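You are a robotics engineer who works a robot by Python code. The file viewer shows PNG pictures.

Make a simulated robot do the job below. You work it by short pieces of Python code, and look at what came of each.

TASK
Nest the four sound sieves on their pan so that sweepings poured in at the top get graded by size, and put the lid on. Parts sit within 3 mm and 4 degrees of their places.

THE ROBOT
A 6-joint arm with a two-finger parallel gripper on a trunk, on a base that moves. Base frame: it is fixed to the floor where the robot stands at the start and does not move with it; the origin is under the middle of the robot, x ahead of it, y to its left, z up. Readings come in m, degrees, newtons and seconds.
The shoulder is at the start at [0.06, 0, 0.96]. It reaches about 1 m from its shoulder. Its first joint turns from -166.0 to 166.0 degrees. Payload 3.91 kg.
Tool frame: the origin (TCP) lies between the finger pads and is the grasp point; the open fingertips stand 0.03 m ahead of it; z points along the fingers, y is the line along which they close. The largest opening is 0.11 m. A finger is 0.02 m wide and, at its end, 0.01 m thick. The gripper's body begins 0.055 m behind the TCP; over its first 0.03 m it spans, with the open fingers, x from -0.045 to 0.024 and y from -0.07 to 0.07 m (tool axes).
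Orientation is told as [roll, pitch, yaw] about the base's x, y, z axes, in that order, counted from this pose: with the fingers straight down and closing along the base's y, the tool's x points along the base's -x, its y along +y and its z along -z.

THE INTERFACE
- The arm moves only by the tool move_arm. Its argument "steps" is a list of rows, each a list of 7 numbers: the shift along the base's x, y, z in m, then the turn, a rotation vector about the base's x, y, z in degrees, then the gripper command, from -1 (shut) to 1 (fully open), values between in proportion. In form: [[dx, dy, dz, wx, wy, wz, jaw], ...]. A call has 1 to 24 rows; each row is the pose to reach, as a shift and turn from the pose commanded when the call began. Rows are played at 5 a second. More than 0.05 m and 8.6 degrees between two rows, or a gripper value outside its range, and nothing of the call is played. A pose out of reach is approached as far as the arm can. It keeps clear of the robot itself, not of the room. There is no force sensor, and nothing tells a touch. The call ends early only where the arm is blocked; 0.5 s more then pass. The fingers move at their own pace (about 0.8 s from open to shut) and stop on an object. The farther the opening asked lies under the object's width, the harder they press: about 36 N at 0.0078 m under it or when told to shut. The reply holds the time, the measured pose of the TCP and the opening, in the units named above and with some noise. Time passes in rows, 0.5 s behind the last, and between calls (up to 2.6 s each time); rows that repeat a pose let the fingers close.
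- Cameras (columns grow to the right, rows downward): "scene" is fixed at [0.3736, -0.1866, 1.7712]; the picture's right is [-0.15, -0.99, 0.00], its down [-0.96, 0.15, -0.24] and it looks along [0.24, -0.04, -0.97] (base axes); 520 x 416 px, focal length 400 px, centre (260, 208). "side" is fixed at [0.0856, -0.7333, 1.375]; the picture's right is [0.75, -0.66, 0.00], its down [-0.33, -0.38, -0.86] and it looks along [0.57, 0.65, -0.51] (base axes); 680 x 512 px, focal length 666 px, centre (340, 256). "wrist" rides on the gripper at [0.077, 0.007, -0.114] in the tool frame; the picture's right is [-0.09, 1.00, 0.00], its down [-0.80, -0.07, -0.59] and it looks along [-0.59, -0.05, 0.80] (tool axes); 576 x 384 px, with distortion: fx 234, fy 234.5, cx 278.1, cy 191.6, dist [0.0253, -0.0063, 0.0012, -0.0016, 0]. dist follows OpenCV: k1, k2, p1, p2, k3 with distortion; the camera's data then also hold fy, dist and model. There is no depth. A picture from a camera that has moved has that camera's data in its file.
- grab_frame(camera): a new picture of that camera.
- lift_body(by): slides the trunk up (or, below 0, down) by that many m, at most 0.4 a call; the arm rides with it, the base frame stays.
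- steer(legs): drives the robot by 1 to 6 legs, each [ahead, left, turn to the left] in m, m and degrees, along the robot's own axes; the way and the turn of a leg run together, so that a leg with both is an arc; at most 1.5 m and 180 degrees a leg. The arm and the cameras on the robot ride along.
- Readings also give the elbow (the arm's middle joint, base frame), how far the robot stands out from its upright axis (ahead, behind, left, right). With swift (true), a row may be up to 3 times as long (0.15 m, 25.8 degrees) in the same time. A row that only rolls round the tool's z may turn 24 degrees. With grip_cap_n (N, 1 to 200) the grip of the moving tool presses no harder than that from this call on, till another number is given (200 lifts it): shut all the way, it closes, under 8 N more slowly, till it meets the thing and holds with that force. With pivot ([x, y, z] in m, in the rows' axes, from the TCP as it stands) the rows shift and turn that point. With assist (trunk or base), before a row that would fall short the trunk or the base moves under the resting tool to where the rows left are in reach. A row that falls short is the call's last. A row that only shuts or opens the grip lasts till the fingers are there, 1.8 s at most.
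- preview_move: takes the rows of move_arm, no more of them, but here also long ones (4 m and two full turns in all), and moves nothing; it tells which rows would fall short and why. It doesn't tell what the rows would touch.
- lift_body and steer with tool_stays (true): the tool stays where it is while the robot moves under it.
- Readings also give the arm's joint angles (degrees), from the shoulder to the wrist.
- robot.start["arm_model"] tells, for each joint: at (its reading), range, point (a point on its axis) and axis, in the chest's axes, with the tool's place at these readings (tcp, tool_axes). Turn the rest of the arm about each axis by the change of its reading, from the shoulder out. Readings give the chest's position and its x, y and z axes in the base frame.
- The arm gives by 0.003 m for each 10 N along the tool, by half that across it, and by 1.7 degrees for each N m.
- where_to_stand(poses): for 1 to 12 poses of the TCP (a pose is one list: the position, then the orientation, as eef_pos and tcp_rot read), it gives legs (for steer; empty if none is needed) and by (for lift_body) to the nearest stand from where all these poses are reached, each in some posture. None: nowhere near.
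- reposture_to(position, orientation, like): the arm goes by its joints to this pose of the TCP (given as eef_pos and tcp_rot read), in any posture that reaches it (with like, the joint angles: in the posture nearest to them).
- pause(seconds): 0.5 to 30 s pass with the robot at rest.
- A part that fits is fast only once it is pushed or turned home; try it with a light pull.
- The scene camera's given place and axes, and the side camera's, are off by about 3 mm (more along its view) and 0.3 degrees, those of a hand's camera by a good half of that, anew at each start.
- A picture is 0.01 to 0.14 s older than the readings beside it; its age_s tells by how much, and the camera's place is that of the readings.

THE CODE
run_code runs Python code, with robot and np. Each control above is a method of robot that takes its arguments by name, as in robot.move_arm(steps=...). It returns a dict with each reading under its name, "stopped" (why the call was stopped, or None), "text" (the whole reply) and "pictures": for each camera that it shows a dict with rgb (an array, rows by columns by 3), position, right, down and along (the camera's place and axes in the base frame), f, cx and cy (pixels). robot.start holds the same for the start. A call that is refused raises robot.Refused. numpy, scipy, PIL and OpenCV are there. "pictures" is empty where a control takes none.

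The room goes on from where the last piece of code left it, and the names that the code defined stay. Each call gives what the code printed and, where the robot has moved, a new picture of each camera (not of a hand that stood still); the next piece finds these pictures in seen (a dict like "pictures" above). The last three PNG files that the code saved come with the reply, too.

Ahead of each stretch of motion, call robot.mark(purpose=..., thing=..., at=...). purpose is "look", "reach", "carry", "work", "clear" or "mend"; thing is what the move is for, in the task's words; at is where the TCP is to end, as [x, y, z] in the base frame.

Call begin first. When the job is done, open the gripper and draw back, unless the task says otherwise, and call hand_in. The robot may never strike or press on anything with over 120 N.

Request:
begin()

```text
The code runs in /workdir/runs/start0.
time: 0.0
eef_pos: [0.4386, -0.0091, 1.0395]
tcp_rot: [0.1, 0.0, 0.0]
grip_width: 0.1097
joint angles: [-8.6, 11.9, 0.0, 93.9, 0.0, 74.2, 8.6]
elbow: [0.0998, 0.0065, 1.3898]
trunk travel left (down, up): [-0.375, 0.165]
robot x, y, heading: [-0.0021, -0.0021, 0.1]
stands out: [0.484, 0.28, 0.28, 0.28]
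chest position: [-0.0004, 0.0006, 0.9598]
chest axes: [[1.0, 0.0, -0.0004], [0.0, 1.0, 0.0], [0.0004, 0.0, 1.0]]
at 0 s; pictures: scene, wrist, side
```

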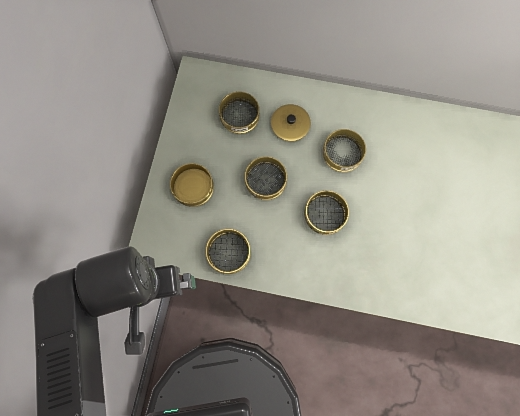

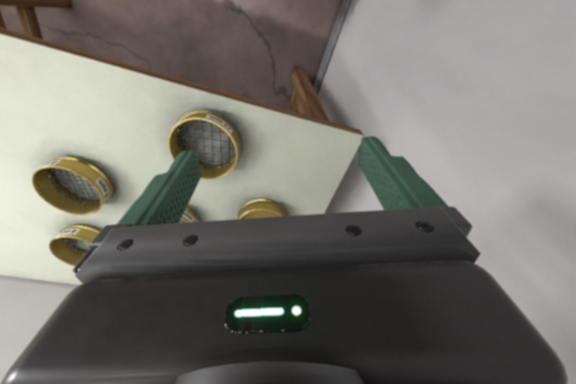

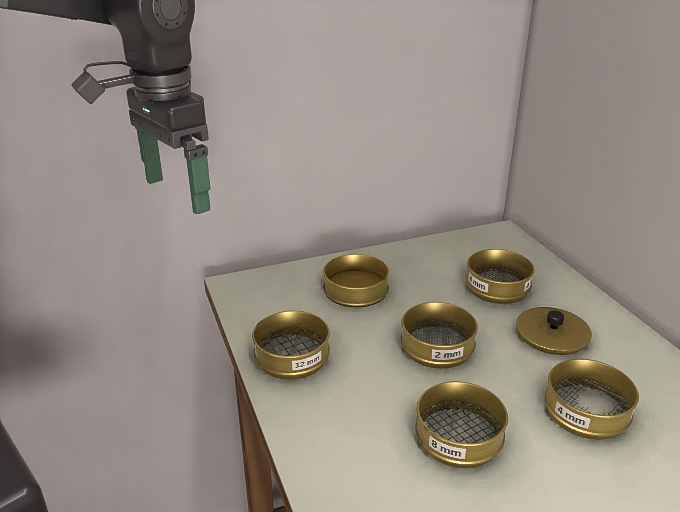

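```python
from PIL import Image
import cv2, json
print(robot.start.keys())
for k,v in robot.start.items():
    if k not in ('pictures',): print(k, v)
P=robot.start['pictures']
for k in P:
    print(k,{a:b for a,b in P[k].items() if a!='rgb'})
def up(rgb,box,s,name):
    im=Image.fromarray(rgb).crop(box); im=im.resize((im.width*s,im.height*s),Image.LANCZOS); im.save(name)
up(P['side']['rgb'],(230,230,660,490),3,'a.png')
up(P['scene']['rgb'],(150,75,380,285),5,'b.png')
up(P['wrist']['rgb'],(20,90,320,280),4,'c.png')
```

```text
dict_keys(['stopped', 'text', 'time', 'eef_pos', 'tcp_rot', 'grip_width', 'joint angles', 'elbow', 'trunk travel left (down, up)', 'robot x, y, heading', 'stands out', 'chest position', 'chest axes', 'pictures', 'arm_model'])
stopped None
text time: 0.0
eef_pos: [0.4386, -0.0091, 1.0395]
tcp_rot: [0.1, 0.0, 0.0]
grip_width: 0.1097
joint angles: [-8.6, 11.9, 0.0, 93.9, 0.0, 74.2, 8.6]
elbow: [0.0998, 0.0065, 1.3898]
trunk travel left (down, up): [-0.375, 0.165]
robot x, y, heading: [-0.0021, -0.0021, 0.1]
stands out: [0.484, 0.28, 0.28, 0.28]
chest position: [-0.0004, 0.0006, 0.9598]
chest axes: [[1.0, 0.0, -0.0004], [0.0, 1.0, 0.0], [0.0004, 0.0, 1.0]]
time 0.0
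eef_pos [0.4386, -0.0091, 1.0395]
tcp_rot [0.1, 0.0, 0.0]
grip_width 0.1097
joint angles [-8.6, 11.9, 0.0, 93.9, 0.0, 74.2, 8.6]
elbow [0.0998, 0.0065, 1.3898]
trunk travel left (down, up) [-0.375, 0.165]
robot x, y, heading [-0.0021, -0.0021, 0.1]
stands out [0.484, 0.28, 0.28, 0.28]
chest position [-0.0004, 0.0006, 0.9598]
chest axes [[1.0, 0.0, -0.0004], [0.0, 1.0, 0.0], [0.0004, 0.0, 1.0]]
arm_model {'at': [-8.64, 11.88, 0.0, 93.87, 0.0, 74.24, 8.64], 'range': [[-164.0, 164.0], [-84.0, 118.0], [0.0, 0.0], [2.0, 152.0], [-164.0, 164.0], [-115.0, 115.0], [-172.0, 172.0]], 'point': [[0.0596, 0.0, -0.1799], [0.0596, 0.0, 0.0001], [0.0858, 0.0039, 0.1264], [0.0985, 0.0059, 0.4312], [0.1948, 0.0205, 0.3519], [0.4375, -0.0084, 0.2855], [0.4375, -0.0084, 0.2155]], 'axis': [[0.0004, 0.0, -1.0], [-0.1503, 0.9886, 0.0], [0.0, 0.0, 0.0], [-0.1503, 0.9886, 0.0], [0.9516, 0.1447, -0.2711], [-0.1503, 0.9886, 0.0], [0.0005, 0.0, -1.0]], 'slides': [False, False, False, False, False, False, False], 'tcp': [0.4376, -0.0084, 0.0805], 'tool_axes': [[-1.0, 0.0, -0.0005], [0.0, 1.0, 0.0], [0.0005, 0.0, -1.0]]}
scene {'position': array([ 0.3736, -0.1866,  1.7712]), 'right': array([-0.1507, -0.9886,  0.    ]), 'down': array([-0.9597,  0.1463, -0.24  ]), 'along': array([ 0.2372, -0.0362, -0.9708]), 'f': 399.9, 'cx': 260.0, 'cy': 208.0, 'age_s': 0.053}
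wrist {'position': array([ 0.362 , -0.0018,  1.1545]), 'right': array([8.640e-02, 9.962e-01, 4.000e-04]), 'down': array([ 0.8009, -0.0698,  0.5946]), 'along': array([ 0.5924, -0.051 , -0.804 ]), 'f': 234.0, 'cx': 278.1, 'cy': 191.6, 'fy': 234.5, 'dist': array([ 0.0253, -0.0063,  0.0012, -0.0016,  0.    ]), 'model': 'radial', 'age_s': 0.035}
side {'position': array([ 0.0856, -0.7333,  1.375 ]), 'right': array([ 0.7544, -0.6564,  0.    ]), 'down': array([-0.3315, -0.381 , -0.8631]), 'along': array([ 0.5665,  0.6512, -0.505 ]), 'f': 665.5, 'cx': 340.0, 'cy': 256.0, 'age_s': 0.104}
at 0 s; pictures: a.png, b.png, c.png
```

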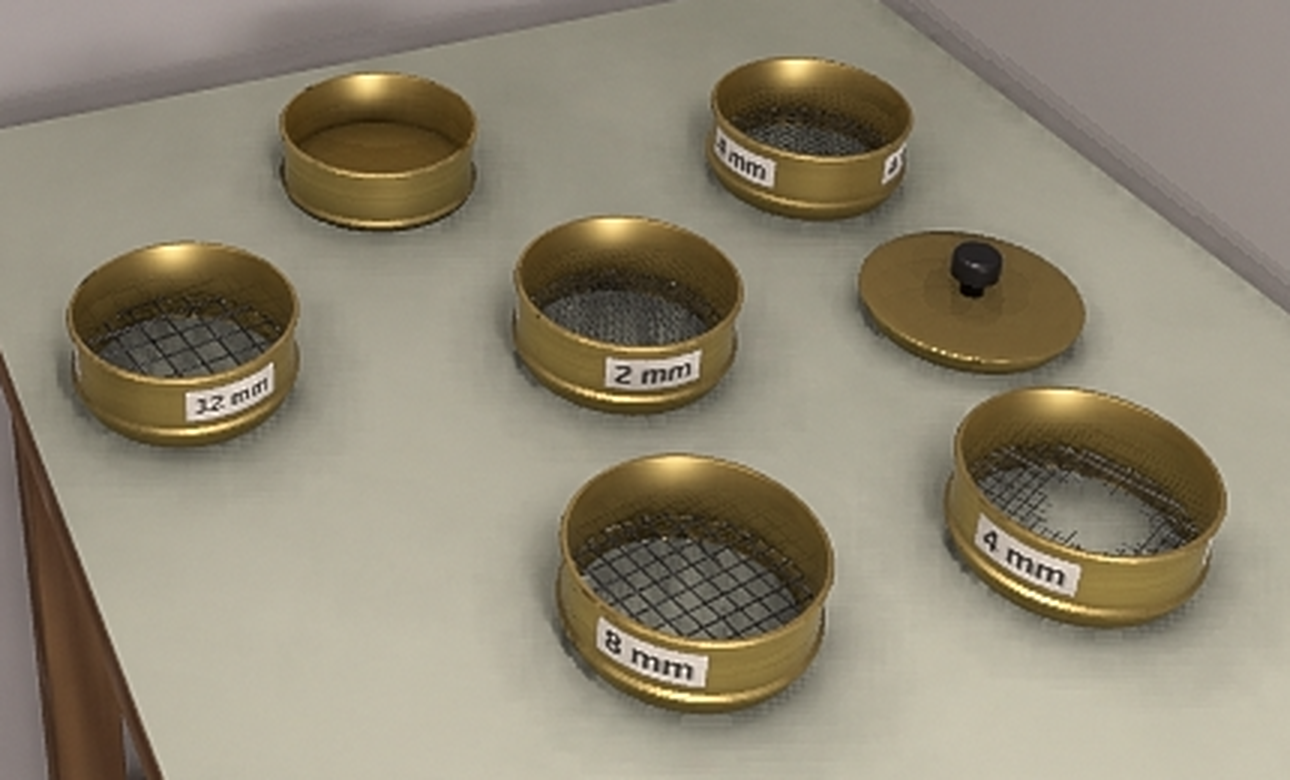

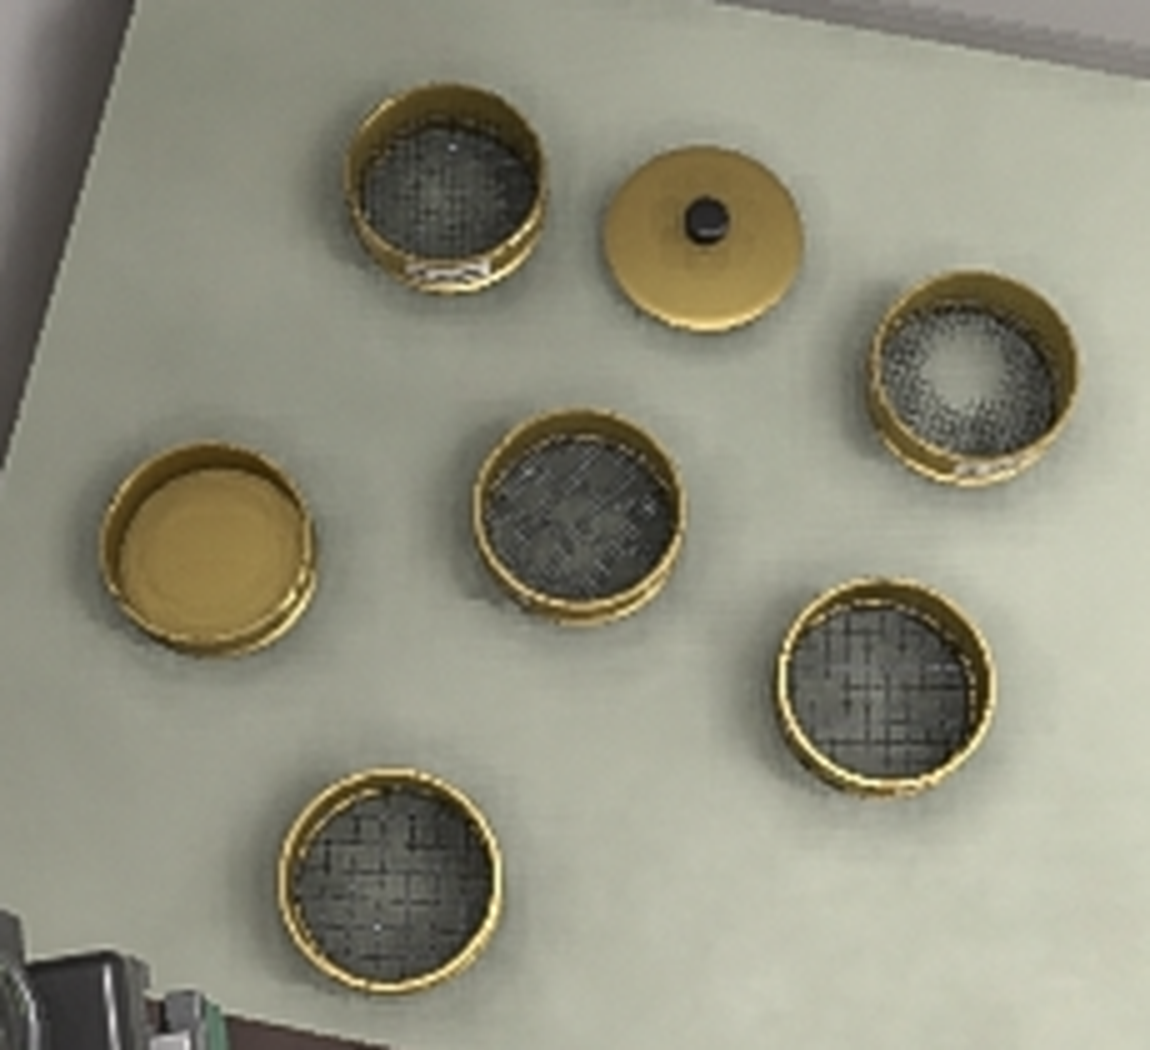

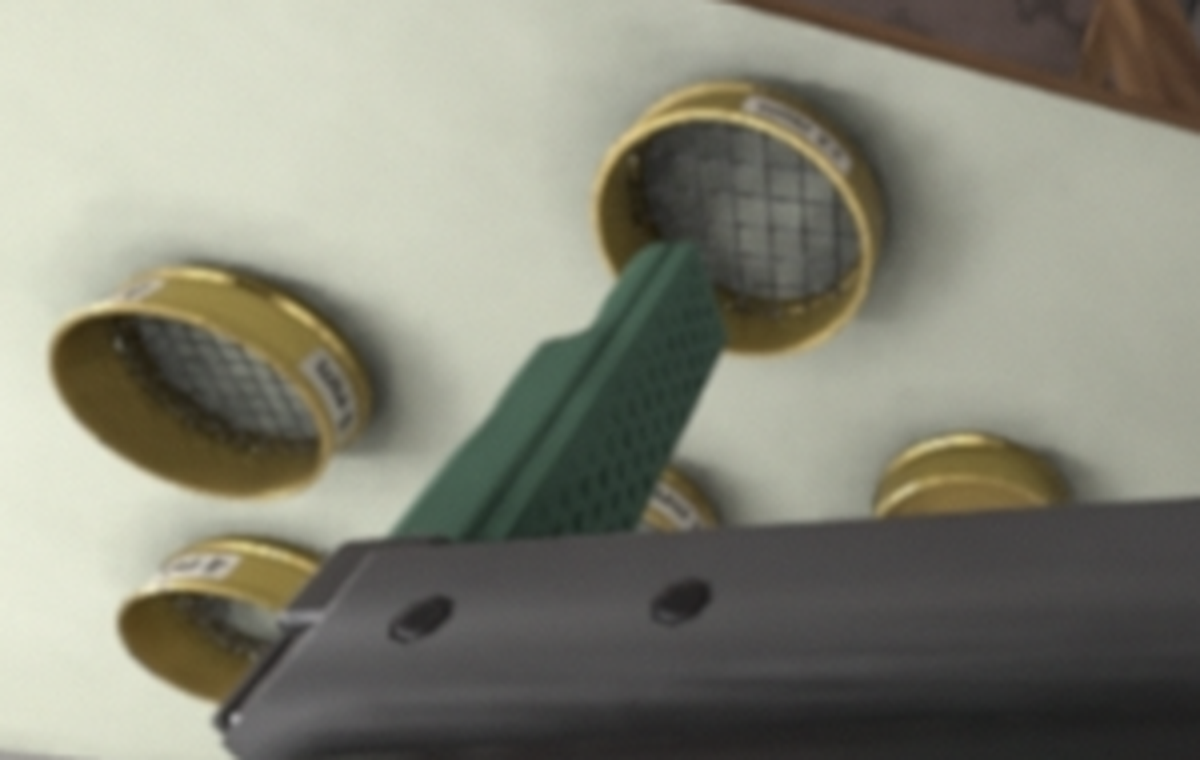

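```python
def grab(cam,n=8):
    fr=[robot.grab_frame(camera=cam) for _ in range(n)]
    ps=[f['pictures'][cam] for f in fr]
    c=dict(ps[-1]); c['rgb']=np.mean([p['rgb'].astype(float) for p in ps],0)
    c['position']=np.mean([p['position'] for p in ps],0)
    for a in ('right','down','along'):
        v=np.mean([p[a] for p in ps],0); c[a]=v/np.linalg.norm(v)
    return c
r=robot.grab_frame(camera='scene'); print(r.keys(), r['text'])
S0=grab('scene',10); D0=grab('side',10); W0=grab('wrist',10)
def u8(a): return np.clip(a,0,255).astype(np.uint8)
def up(rgb,box,s,name):
    im=Image.fromarray(u8(rgb)).crop(box); im=im.resize((im.width*s,im.height*s),Image.BICUBIC); im.save(name)
up(D0['rgb'],(440,235,610,365),8,'a.png')
up(D0['rgb'],(240,240,410,390),8,'b.png')
up(D0['rgb'],(390,290,650,480),5,'c.png')
```

```text
dict_keys(['stopped', 'text', 'taken', 'pictures']) taken
at 0 s; pictures: a.png, b.png, c.png
```

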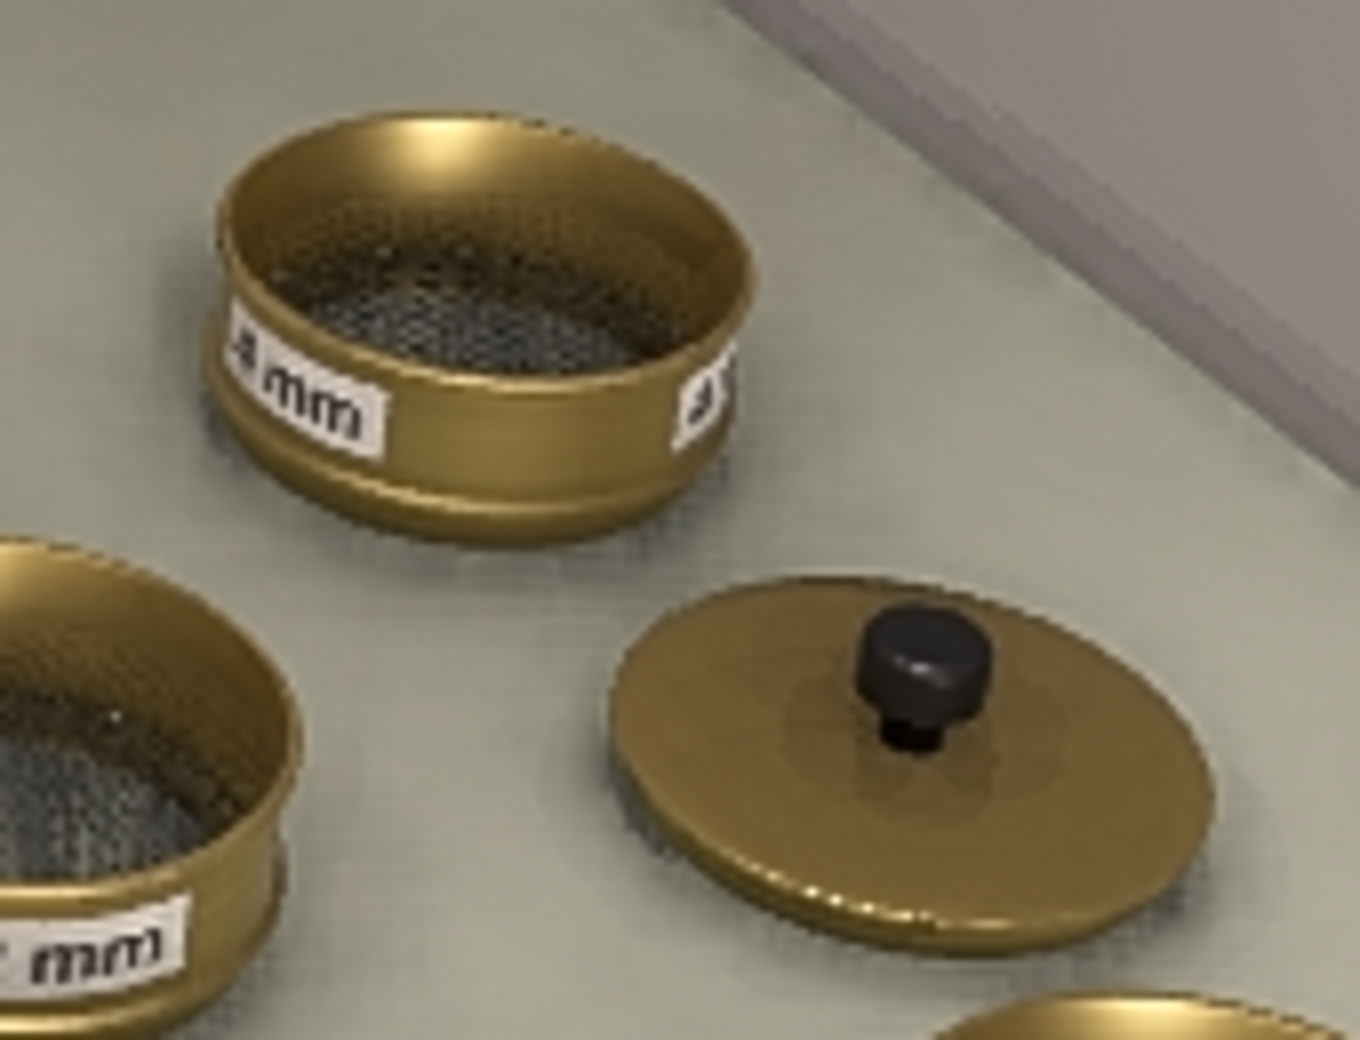

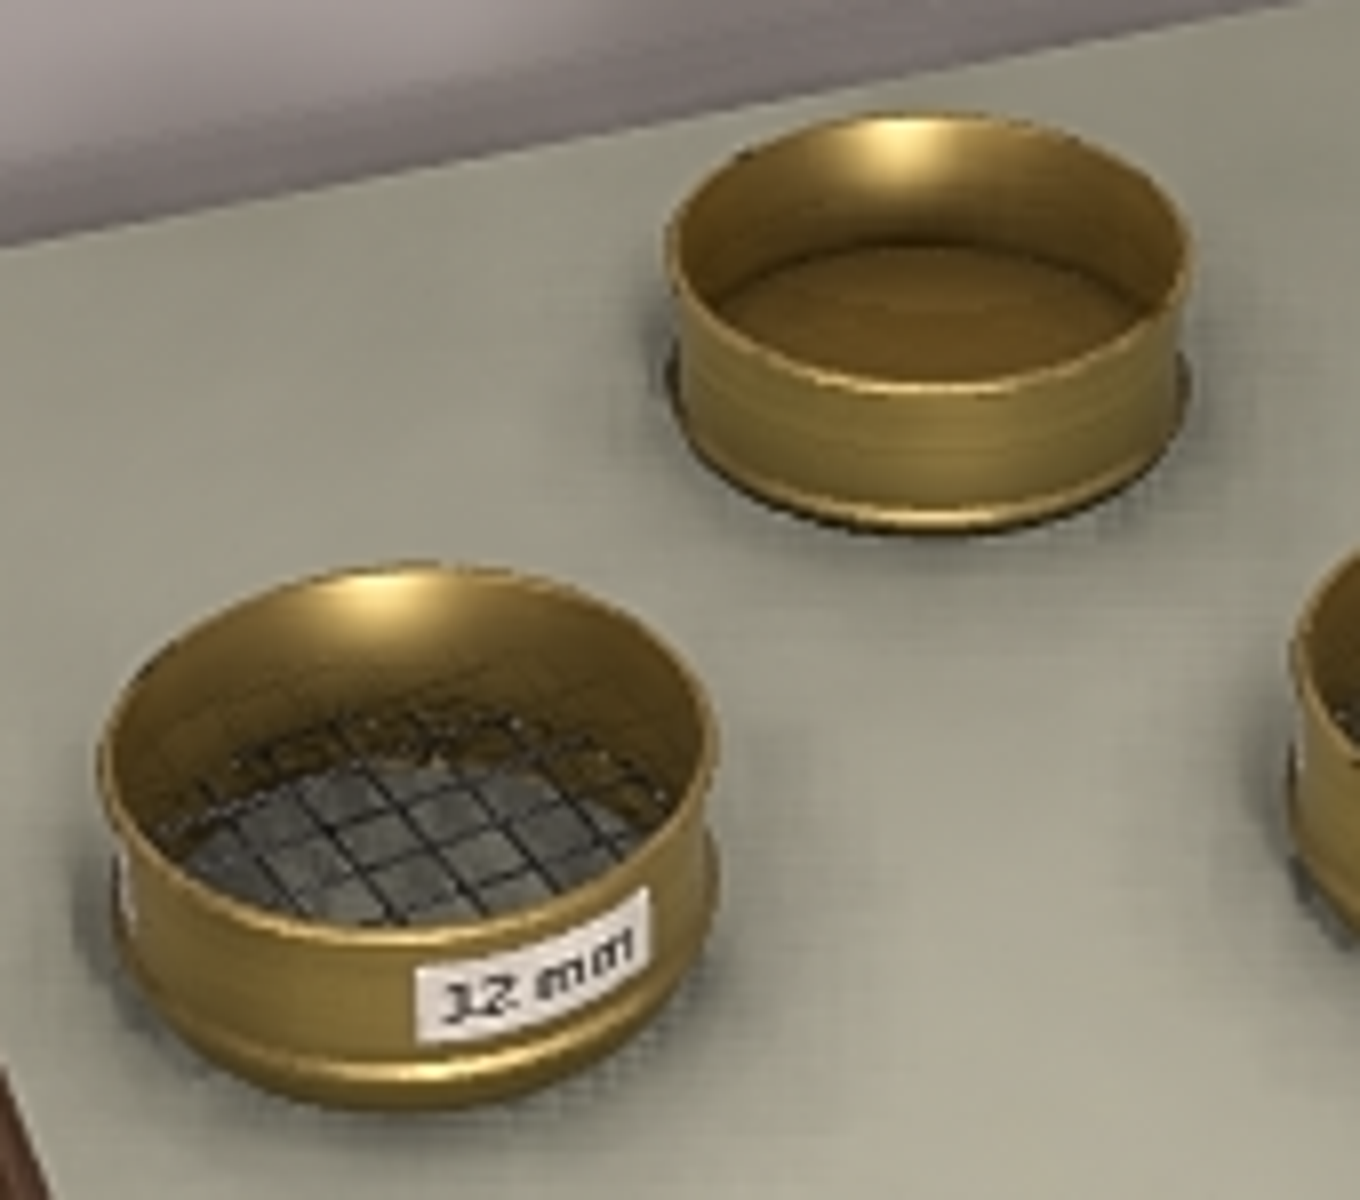

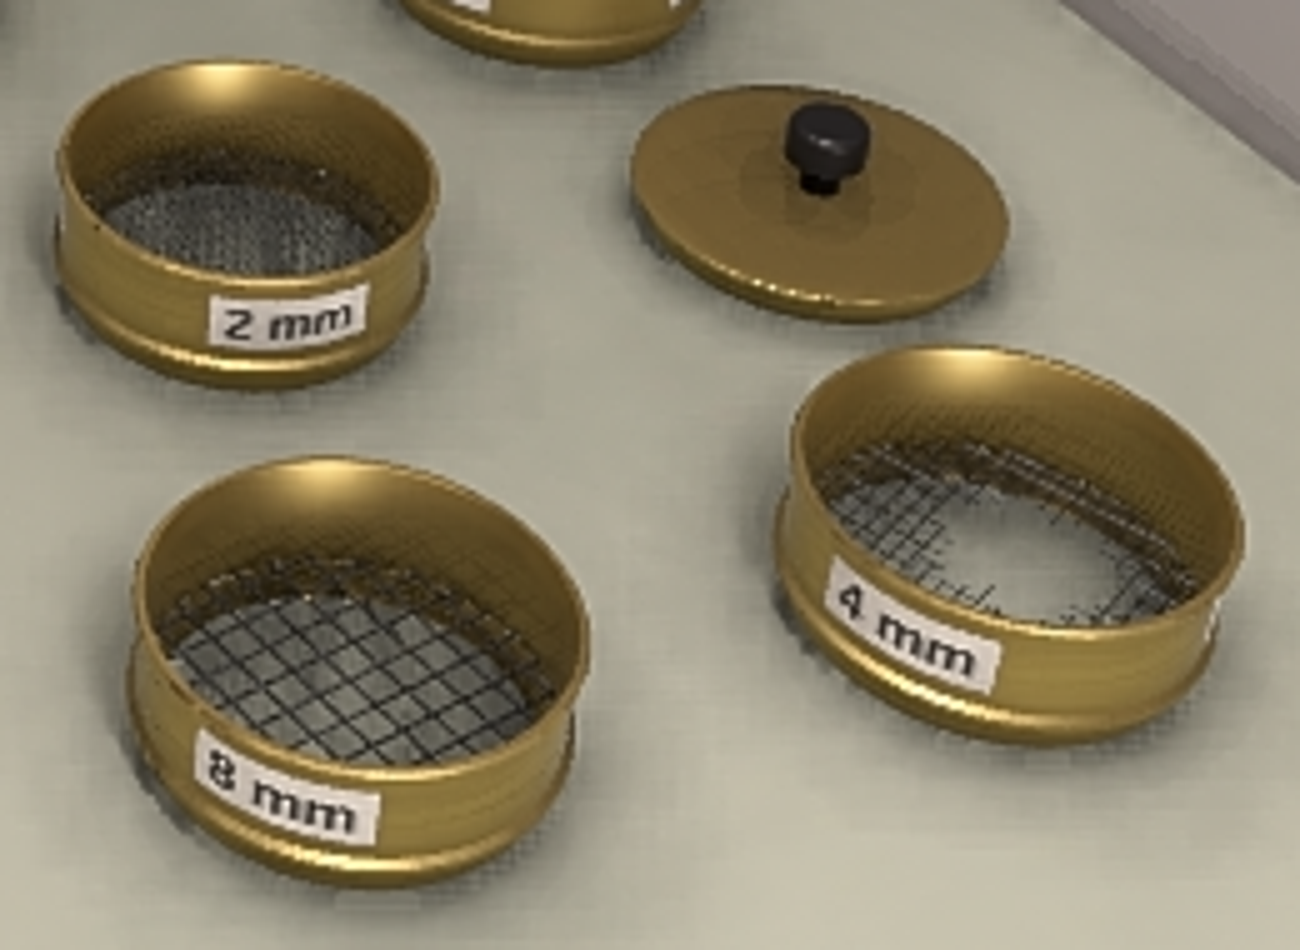

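```python
from scipy.optimize import least_squares
from scipy.ndimage import map_coordinates, gaussian_filter
from scipy.spatial.transform import Rotation as Rot
def proj(c,X):
    X=np.atleast_2d(X)-c['position']
    x=X@c['right']; y=X@c['down']; z=X@c['along']
    x=x/z; y=y/z
    if 'dist' in c:
        k1,k2,p1,p2,k3=c['dist']; r2=x*x+y*y; g=1+k1*r2+k2*r2**2+k3*r2**3
        x,y=x*g+2*p1*x*y+p2*(r2+2*x*x), y*g+p1*(r2+2*y*y)+2*p2*x*y
    return np.stack([c['f']*x+c['cx'], c.get('fy',c['f'])*y+c['cy']],1)
def ray(c,u,v):
    x=(u-c['cx'])/c['f']; y=(v-c['cy'])/c.get('fy',c['f'])
    if 'dist' in c:
        K=np.array([[c['f'],0,c['cx']],[0,c['fy'],c['cy']],[0,0,1]])
        x,y=cv2.undistortPoints(np.array([[[u,v]]],float),K,np.array(c['dist']))[0,0]
    d=x*c['right']+y*c['down']+c['along']; return d/np.linalg.norm(d)
def tri(obs):
    A=np.zeros((3,3));b=np.zeros(3)
    for c,(u,v) in obs:
        d=ray(c,u,v); M=np.eye(3)-np.outer(d,d); A+=M; b+=M@c['position']
    X=np.linalg.solve(A,b)
    return X,[np.round(proj(c,X)[0]-np.array(p),2) for c,p in obs]
def onz(c,u,v,z):
    d=ray(c,u,v); return c['position']+d*(z-c['position'][2])/d[2]
sc={'pan':(150+207/5,75+543/5),'s12':(150+390/5,75+880/5),'s2':(150+580/5,75+508/5),'s8':(150+886/5,75+684/5),'s4':(150+446/5,75+177/5),'torn':(150+975/5,75+370/5),'lid':(150+704/5,75+238/5),'knob':(150+707/5,75+217/5)}
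sd={'pan':(240+930/8,240+252/8),'s12':(240+408/8,240+752/8),'s2':(390+248/5,290+170/5),'s8':(390+362/5,290+617/5),'s4':(440+487/8,235+250/8),'torn':(390+1017/5,290+490/5),'lid':(440+912/8,235+752/8),'knob':(440+925/8,235+640/8)}
C0={}
for k in sc:
    X,e=tri([(S0,sc[k]),(D0,sd[k])]); C0[k]=X; print(k,X.round(4),e)
for p,q in [((182,56),(507,220)),((130,245),(205,277))]:
    print(tri([(S0,p),(D0,q)]))
```

```text
pan [ 0.6982 -0.0639  0.8147] [array([ 0.61, -1.15]), array([-2.06,  0.41])]
s12 [ 0.5155 -0.1321  0.8196] [array([ 0.49, -1.08]), array([-2.1 ,  0.33])]
s2 [ 0.6864 -0.2511  0.8199] [array([ 0.64, -1.1 ]), array([-2.28,  0.54])]
s8 [ 0.575  -0.3857  0.8176] [array([ 0.7 , -1.16]), array([-2.83,  0.63])]
s4 [ 0.8772 -0.2107  0.8198] [array([ 0.87, -1.41]), array([-2.67,  0.76])]
torn [ 0.7304 -0.463   0.8177] [array([ 1.  , -1.36]), array([-3.48,  0.89])]
lid [ 0.8366 -0.3426  0.7889] [array([ 0.78, -1.15]), array([-2.53,  0.7 ])]
knob [ 0.8358 -0.3418  0.8141] [array([ 0.67, -0.98]), array([-2.15,  0.61])]
(array([ 1.08754489, -0.07412975,  0.77967091]), [array([ 0.43, -0.73]), array([-1.23,  0.37])])
(array([0.55234697, 0.1190008 , 0.78270688]), [array([-2.79,  7.55]), array([11.64, -2.11])])
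at 0 s; pictures: none, as the robot has not moved
```

```python
def brass(c):
    a=c['rgb']; return (a[...,0]-a[...,2])/(a.sum(2)+30)
for n,c in (('a',S0),('b',D0),('c',W0)):
    b=brass(c); Image.fromarray(u8(b*900)).resize((b.shape[1]*2,b.shape[0]*2),0).save(n+'.png')
zt=0.775
for p in [(182,56),(130,245),(519,117),(519,346),(200,279)]:
    print('table',p,onz(S0,*p,zt).round(3))
for p in [(507,220),(205,277),(292,511),(679,358)]:
    print('table side',p,onz(D0,*p,zt).round(3))
for p in [(150,375),(168,305),(141,410)]:
    print('floor',p,onz(S0,*p,0).round(3))
for p in [(361,134),(0,34),(320,210)]:
    print('table wrist',p,onz(W0,*p,zt).round(3))
for p in [(345,0),(318,75)]:
    print('floor wrist',p,onz(W0,*p,0).round(3))
poses=[[*(C0[k]+[0,-0.052,0.005]),0,0,0] for k in ('s2','s4','s8','s12')]+[[*(C0['pan']+[0,-0.052,0.2]),0,0,0],[*C0['knob'],0,0,0],[*(C0['s4']+[0,-0.052,0.12]),0,0,0]]
print(robot.where_to_stand(poses=[[float(x) for x in p] for p in poses])['text'])
```

```text
table (182, 56) [ 1.089 -0.072  0.775]
table (130, 245) [0.572 0.113 0.775]
table (519, 117) [ 0.763 -0.958  0.775]
table (519, 346) [ 0.192 -0.778  0.775]
table (200, 279) [ 0.462 -0.051  0.775]
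table side (507, 220) [ 1.099 -0.069  0.775]
table side (205, 277) [0.54  0.137 0.775]
table side (292, 511) [ 0.362 -0.337  0.775]
table side (679, 358) [ 0.933 -0.49   0.775]
floor (150, 375) [0.172 0.304 0.   ]
floor (168, 305) [0.441 0.204 0.   ]
floor (141, 410) [0.045 0.352 0.   ]
table wrist (361, 134) [0.532 0.125 0.775]
table wrist (0, 34) [ 0.352 -0.369  0.775]
table wrist (320, 210) [0.698 0.059 0.775]
floor wrist (345, 0) [0.335 0.257 0.   ]
floor wrist (318, 75) [0.583 0.159 0.   ]
legs: [[0.225, -0.075, 0.0], [0.0, 0.0, -15.0]]
by: 0.0
at 0 s; pictures: scene, wrist, side, a.png, b.png, c.png
```

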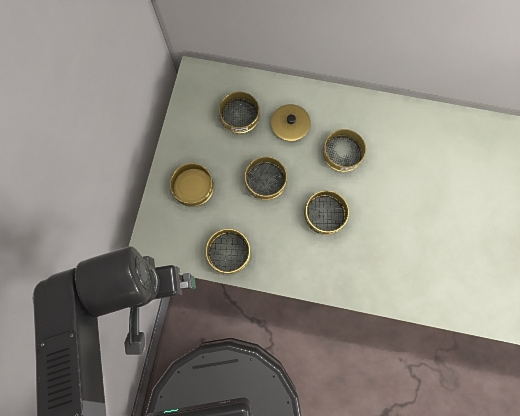

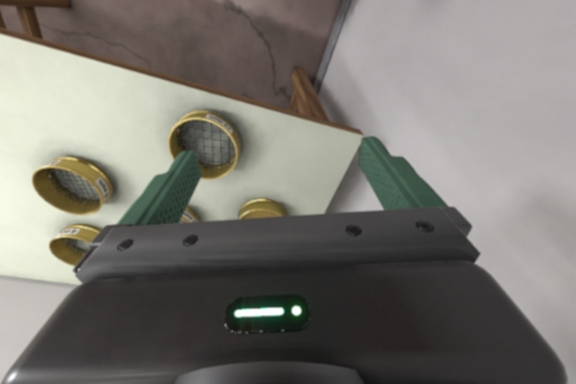

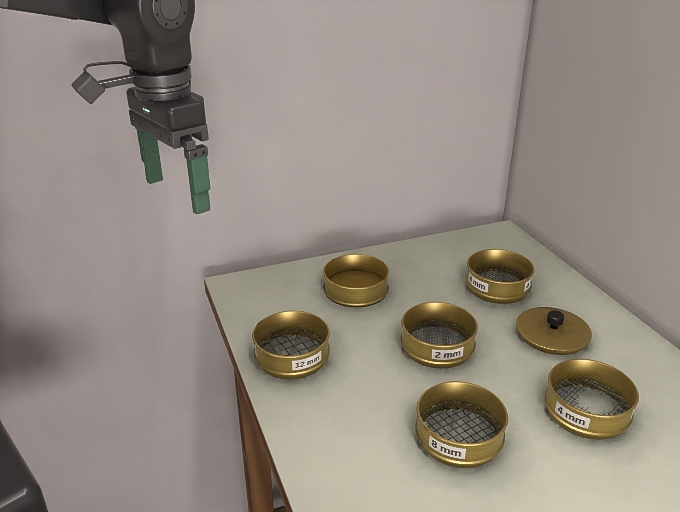

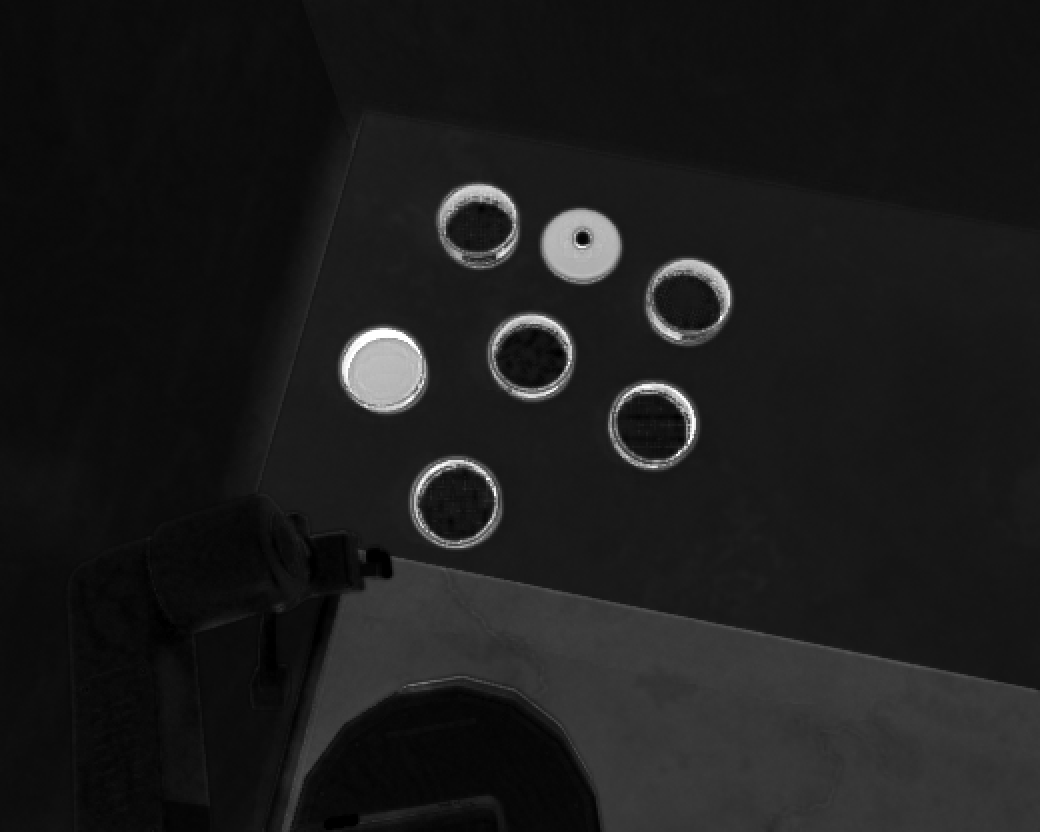

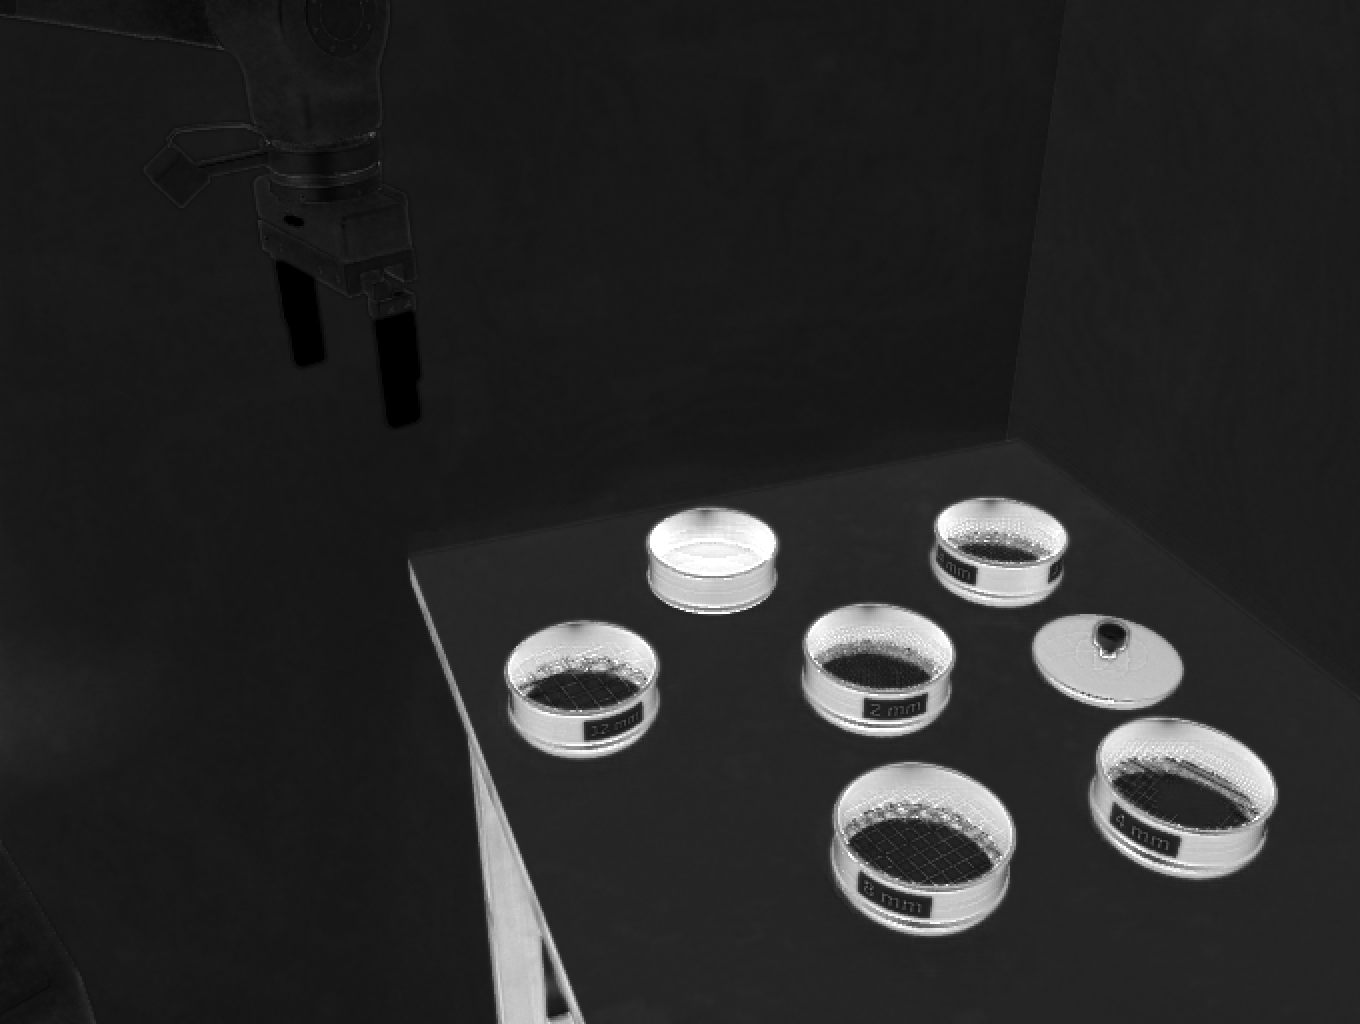

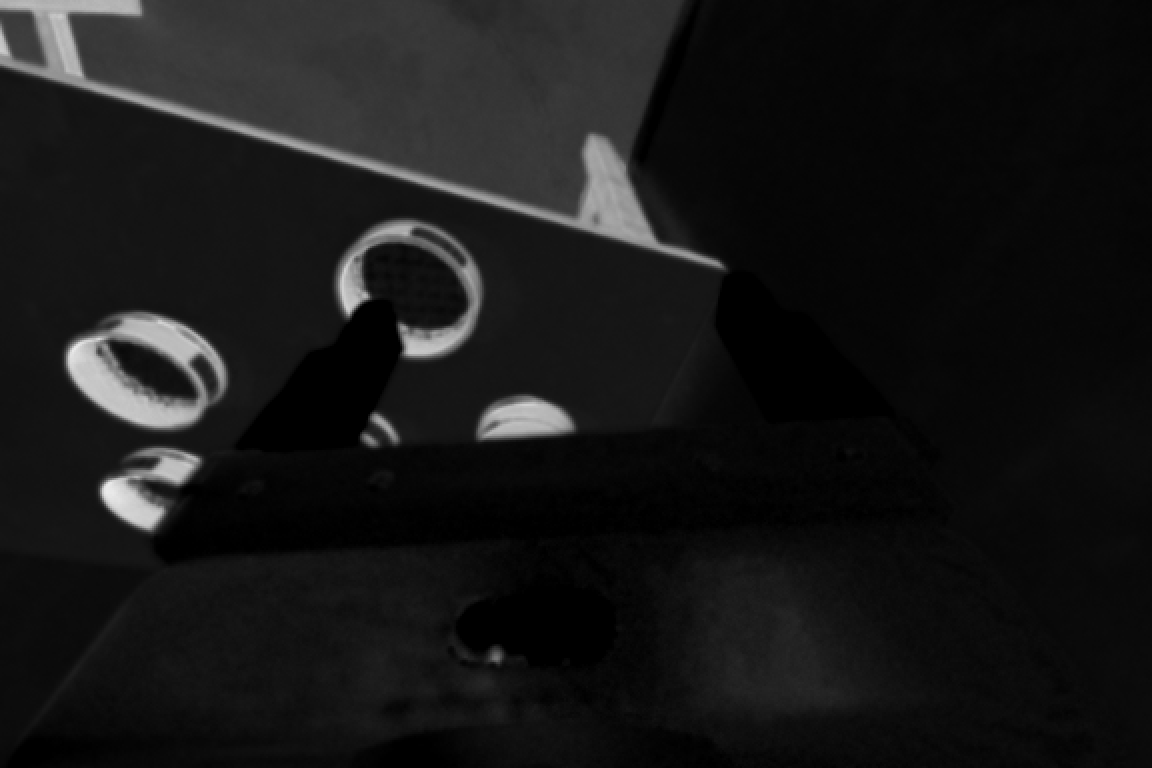

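```python
def sdf_sieve(r,z,g):   # filled solid; z from the rim top (negative down)
    R,b,Rw,hb,Rb,H,Rs=g['R'],g['b'],g['Rw'],g['hb'],g['Rb'],g['H'],g['Rs']
    d1=np.hypot(np.maximum(r-(R-b),0),z+b)-b
    d2=np.hypot(np.maximum(r-(Rb-b),0),z+hb)-b
    def box(rr,z0,z1):
        a=r-rr; c=np.maximum(z-z1,z0-z)
        return np.hypot(np.maximum(a,0),np.maximum(c,0))+np.minimum(np.maximum(a,c),0)
    return np.minimum.reduce([d1,d2,box(Rw,-hb,-b),box(Rs,-H,-hb)])
def rays(c,uv):
    uv=np.asarray(uv,float)
    if 'dist' in c:
        K=np.array([[c['f'],0,c['cx']],[0,c['fy'],c['cy']],[0,0,1]])
        xy=cv2.undistortPoints(uv.reshape(-1,1,2),K,np.array(c['dist'])).reshape(-1,2)
    else: xy=(uv-[c['cx'],c['cy']])/c['f']
    d=xy[:,:1]*c['right']+xy[:,1:]*c['down']+c['along']
    return d/np.linalg.norm(d,axis=1)[:,None]
def adj(c,p):
    c=dict(c); R=Rot.from_rotvec(p[3:6]).as_matrix()
    c['position']=c['position']+p[:3]
    for a in ('right','down','along'): c[a]=R@c[a]
    return c
TS=np.linspace(-0.075,0.075,301)
def silres(c,uv,X,g,ax=None):
    d=rays(c,uv); t0=d@(X+[0,0,-0.02]-c['position'])
    Pp=c['position']+d[:,None,:]*(t0[:,None]+TS)[:,:,None]-X
    if ax is None: z=Pp[...,2]; r=np.hypot(Pp[...,0],Pp[...,1])
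    else: z=Pp@ax; r=np.sqrt(np.maximum((Pp**2).sum(-1)-z*z,0))
    return sdf_sieve(r,z,g).min(1)/t0*c['f']
def outline(c,cen,rmax,n=72,thr=0.13):
    a=c['rgb']; 
    b=brass(c); pts=[]
    rs=np.arange(rmax,3,-0.1)
    for th in np.linspace(0,2*np.pi,n,endpoint=False):
        u=cen[0]+rs*np.cos(th); v=cen[1]+rs*np.sin(th)
        s=map_coordinates(b,[v,u],order=1)
        i=np.argmax(s>thr)
        if i>0: pts.append((u[i],v[i]))
    return np.array(pts)
OBS=[]
names=['pan','s12','s2','s8','s4','torn','lid']
for k in names:
    mid=C0[k]-[0,0,0.02 if k!='lid' else 0.003]
    for nm,c,rm in (('S',S0,27),('D',D0,52)):
        cen=proj(c,mid)[0]
        pts=outline(c,cen,rm if nm=='S' else 0.062*c['f']/((mid-c['position'])@c['along'])*1.05)
        OBS.append((nm,k,pts))
for k,rm in (('s12',45),('s8',48)):
    cen=proj(W0,C0[k]-[0,0,0.02])[0]; pts=outline(W0,cen,rm)
    if k=='s12': pts=pts[~((pts[:,0]<206)&(pts[:,1]>143))]
    OBS.append(('W',k,pts))
gs0=dict(R=0.053,b=0.0015,Rw=0.0515,hb=0.034,Rb=0.053,H=0.044,Rs=0.048)
def unpack(x):
    cams={'S':adj(S0,x[0:6]),'D':adj(D0,x[6:12]),'W':adj(W0,x[12:18])}
    zt=x[18]
    gs=dict(R=x[19],b=0.0015,Rw=x[20],hb=x[21],Rb=x[22],H=x[23],Rs=x[24])
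    gp=dict(gs,H=x[25],hb=x[26],Rb=x[27],Rs=x[28])
    gl=dict(R=x[29],b=0.001,Rw=0.04,hb=0.001,Rb=0.04,H=x[30],Rs=x[31])
    bias=dict(S=x[32],D=x[33],W=x[34])
    X={}; G={}
    for i,k in enumerate(names):
        G[k]=gp if k=='pan' else gl if k=='lid' else gs
        X[k]=np.array([x[35+2*i],x[36+2*i],zt+G[k]['H']])
    return cams,G,X,bias
def res(x):
    cams,G,X,bias=unpack(x); out=[]
    for nm,k,pts in OBS: out.append((silres(cams[nm],pts,X[k],G[k])-bias[nm])/0.5)
    sg=np.array([.003]*3+[.005]*3)
    out+= [x[0:6]/sg,x[6:12]/sg,x[12:18]/(sg*0.55),(x[32:35]-0.2)/0.3,[(x[28]-0.05)/0.003]]
    return np.concatenate(out)
x0=np.r_[np.zeros(18),0.776,0.053,0.0515,0.034,0.053,0.044,0.048,0.039,0.036,0.053,0.05,0.053,0.012,0.048,0.2,0.2,0.2,np.concatenate([C0[k][:2] for k in names])]
sol=least_squares(res,x0,loss='soft_l1',x_scale=np.r_[np.ones(32)*1e-3,0.3,0.3,0.3,np.ones(14)*1e-3],diff_step=None,max_nfev=25)
x=sol.x; cams,G,X1,bias=unpack(x)
np.set_printoptions(suppress=True,precision=4,linewidth=150)
print(x[:6],x[6:12],x[12:18],'zt',x[18],bias)
for k in ('s2','pan','lid'): print(k,{a:round(float(b),4) for a,b in G[k].items()})
for k in names: print(k,X1[k])
for nm,k,pts in OBS:
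    e=silres(cams[nm],pts,X1[k],G[k])-bias[nm]; print(nm,k,len(e),np.median(e).round(2),np.median(abs(e)).round(2),end=' | ')
```

```text
[-0.0007 -0.001   0.0027 -0.0021 -0.0014 -0.0029] [ 0.0019  0.0003 -0.0018 -0.0005  0.0006  0.0011] [-0.0003  0.0001 -0.0001  0.0008  0.0012 -0.0005] zt 0.7770786755994463 {'S': np.float64(-0.5154478771682083), 'D': np.float64(-0.938096737106688), 'W': np.float64(-0.7203169618012573)}
s2 {'R': 0.0938, 'b': 0.0015, 'Rw': 0.0374, 'hb': 0.0338, 'Rb': 0.0557, 'H': 0.0444, 'Rs': 0.0489}
pan {'R': 0.0938, 'b': 0.0015, 'Rw': 0.0374, 'hb': 0.0361, 'Rb': 0.0551, 'H': 0.0401, 'Rs': 0.05}
lid {'R': 0.0862, 'b': 0.001, 'Rw': 0.04, 'hb': 0.001, 'Rb': 0.04, 'H': 0.0132, 'Rs': 0.049}
pan [ 0.6999 -0.0643  0.8172]
s12 [ 0.5187 -0.1325  0.8215]
s2 [ 0.6895 -0.2513  0.8215]
s8 [ 0.578  -0.3861  0.8215]
s4 [ 0.881  -0.2101  0.8215]
torn [ 0.7337 -0.4633  0.8215]
lid [ 0.8394 -0.3429  0.7903]
S pan 72 -0.03 0.03 | D pan 72 0.05 0.05 | S s12 72 -0.04 0.04 | D s12 72 -0.07 0.08 | S s2 71 -0.04 0.04 | D s2 72 -0.05 0.06 | S s8 72 -0.04 0.04 | D s8 72 -0.2 0.2 | S s4 64 0.01 0.02 | D s4 72 0.07 0.07 | S torn 63 -0.01 0.02 | D torn 68 -0.09 0.1 | S lid 72 0.2 0.2 | D lid 60 0.32 0.32 | W s12 47 -0.09 0.09 | W s8 68 0.11 0.12 |
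at 0 s; pictures: none, as the robot has not moved
```

```python
lo=np.full(len(x0),-np.inf); hi=-lo
lo[32:35]=0; hi[32:35]=1.2
for i in (19,20,22,27,29): lo[i]=0.048; hi[i]=0.056
sol=least_squares(res,x0,loss='soft_l1',bounds=(lo,hi),x_scale=np.r_[np.ones(32)*1e-3,0.3,0.3,0.3,np.ones(14)*1e-3],max_nfev=25)
x=sol.x; cams,G,X1,bias=unpack(x)
print(x[:6],x[6:12],x[12:18],'zt',x[18],bias)
for k in ('s2','pan','lid'): print(k,{a:round(float(b),4) for a,b in G[k].items()})
for k in names: print(k,X1[k])
for nm,k,pts in OBS:
    e=silres(cams[nm],pts,X1[k],G[k])-bias[nm]; print(nm,k,len(e),np.median(e).round(2),np.median(abs(e)).round(2),end=' | ')
from PIL import ImageDraw
def circ(X,r,n=120,ax=None):
    t=np.linspace(0,2*np.pi,n); Pn=np.stack([r*np.cos(t),r*np.sin(t),0*t],1)
    if ax is not None:
        Pn=Rot.align_vectors([ax],[[0,0,1]])[0].apply(Pn)
    return X+Pn
def overlay(c,curves,box,s,name,pts=None):
    im=Image.fromarray(u8(c['rgb'])).crop(box); im=im.resize((im.width*s,im.height*s),Image.BICUBIC); d=ImageDraw.Draw(im)
    for cv in curves:
        p=(proj(c,cv)+0.5-box[:2])*s
        for q in p: d.ellipse([q[0]-1,q[1]-1,q[0]+1,q[1]+1],fill=(255,0,0))
    if pts is not None:
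        for q in (pts+0.5-box[:2])*s: d.ellipse([q[0]-1.5,q[1]-1.5,q[0]+1.5,q[1]+1.5],fill=(0,0,255))
    im.save(name)
def cvs(X,g,ax=None):
    a=np.array([0,0,1.]) if ax is None else ax
    return [circ(X-a*0.0015,g['R'],60,ax),circ(X-a*g['hb'],g['Rb'],60,ax),circ(X-a*g['H'],g['Rs'],60,ax)]
allc=sum([cvs(X1[k],G[k]) for k in names],[])
overlay(cams['D'],allc,(390,290,650,480),5,'a.png',np.vstack([p for n,k,p in OBS if n=='D']))
overlay(cams['S'],allc,(150,75,380,285),5,'b.png',np.vstack([p for n,k,p in OBS if n=='S']))
overlay(cams['W'],allc,(20,90,320,280),4,'c.png',np.vstack([p for n,k,p in OBS if n=='W']))
```

```text
[ 0.0013 -0.0006  0.0042 -0.0034 -0.0024 -0.0017] [-0.001  -0.0034 -0.0002 -0.0015  0.0008 -0.0004] [-0.0001  0.001  -0.0009  0.0009  0.0001  0.0005] zt 0.7759550267396672 {'S': np.float64(6.71829871762508e-14), 'D': np.float64(0.6529840056603572), 'W': np.float64(3.3925450445865365e-11)}
s2 {'R': 0.052, 'b': 0.0015, 'Rw': 0.048, 'hb': 0.0319, 'Rb': 0.0519, 'H': 0.0411, 'Rs': 0.0479}
pan {'R': 0.052, 'b': 0.0015, 'Rw': 0.048, 'hb': 0.0339, 'Rb': 0.0517, 'H': 0.0347, 'Rs': 0.05}
lid {'R': 0.0528, 'b': 0.001, 'Rw': 0.04, 'hb': 0.001, 'Rb': 0.04, 'H': 0.01, 'Rs': 0.0475}
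pan [ 0.7052 -0.0632  0.8106]
s12 [ 0.5198 -0.1326  0.817 ]
s2 [ 0.6921 -0.2526  0.817 ]
s8 [ 0.5794 -0.3883  0.817 ]
s4 [ 0.8854 -0.2116  0.817 ]
torn [ 0.7364 -0.4663  0.817 ]
lid [ 0.843  -0.3447  0.7859]
S pan 72 0.02 0.15 | D pan 72 -0.01 0.13 | S s12 72 -0.14 0.31 | D s12 72 -0.05 0.11 | S s2 71 -0.12 0.2 | D s2 72 -0.03 0.1 | S s8 72 -0.14 0.18 | D s8 72 0.16 0.16 | S s4 64 -0.12 0.22 | D s4 72 -0.17 0.19 | S torn 63 -0.11 0.16 | D torn 68 0.09 0.1 | S lid 72 0.07 0.12 | D lid 60 -0.04 0.09 | W s12 47 0.01 0.13 | W s8 68 -0.07 0.2 |
at 0 s; pictures: a.png, b.png, c.png
```

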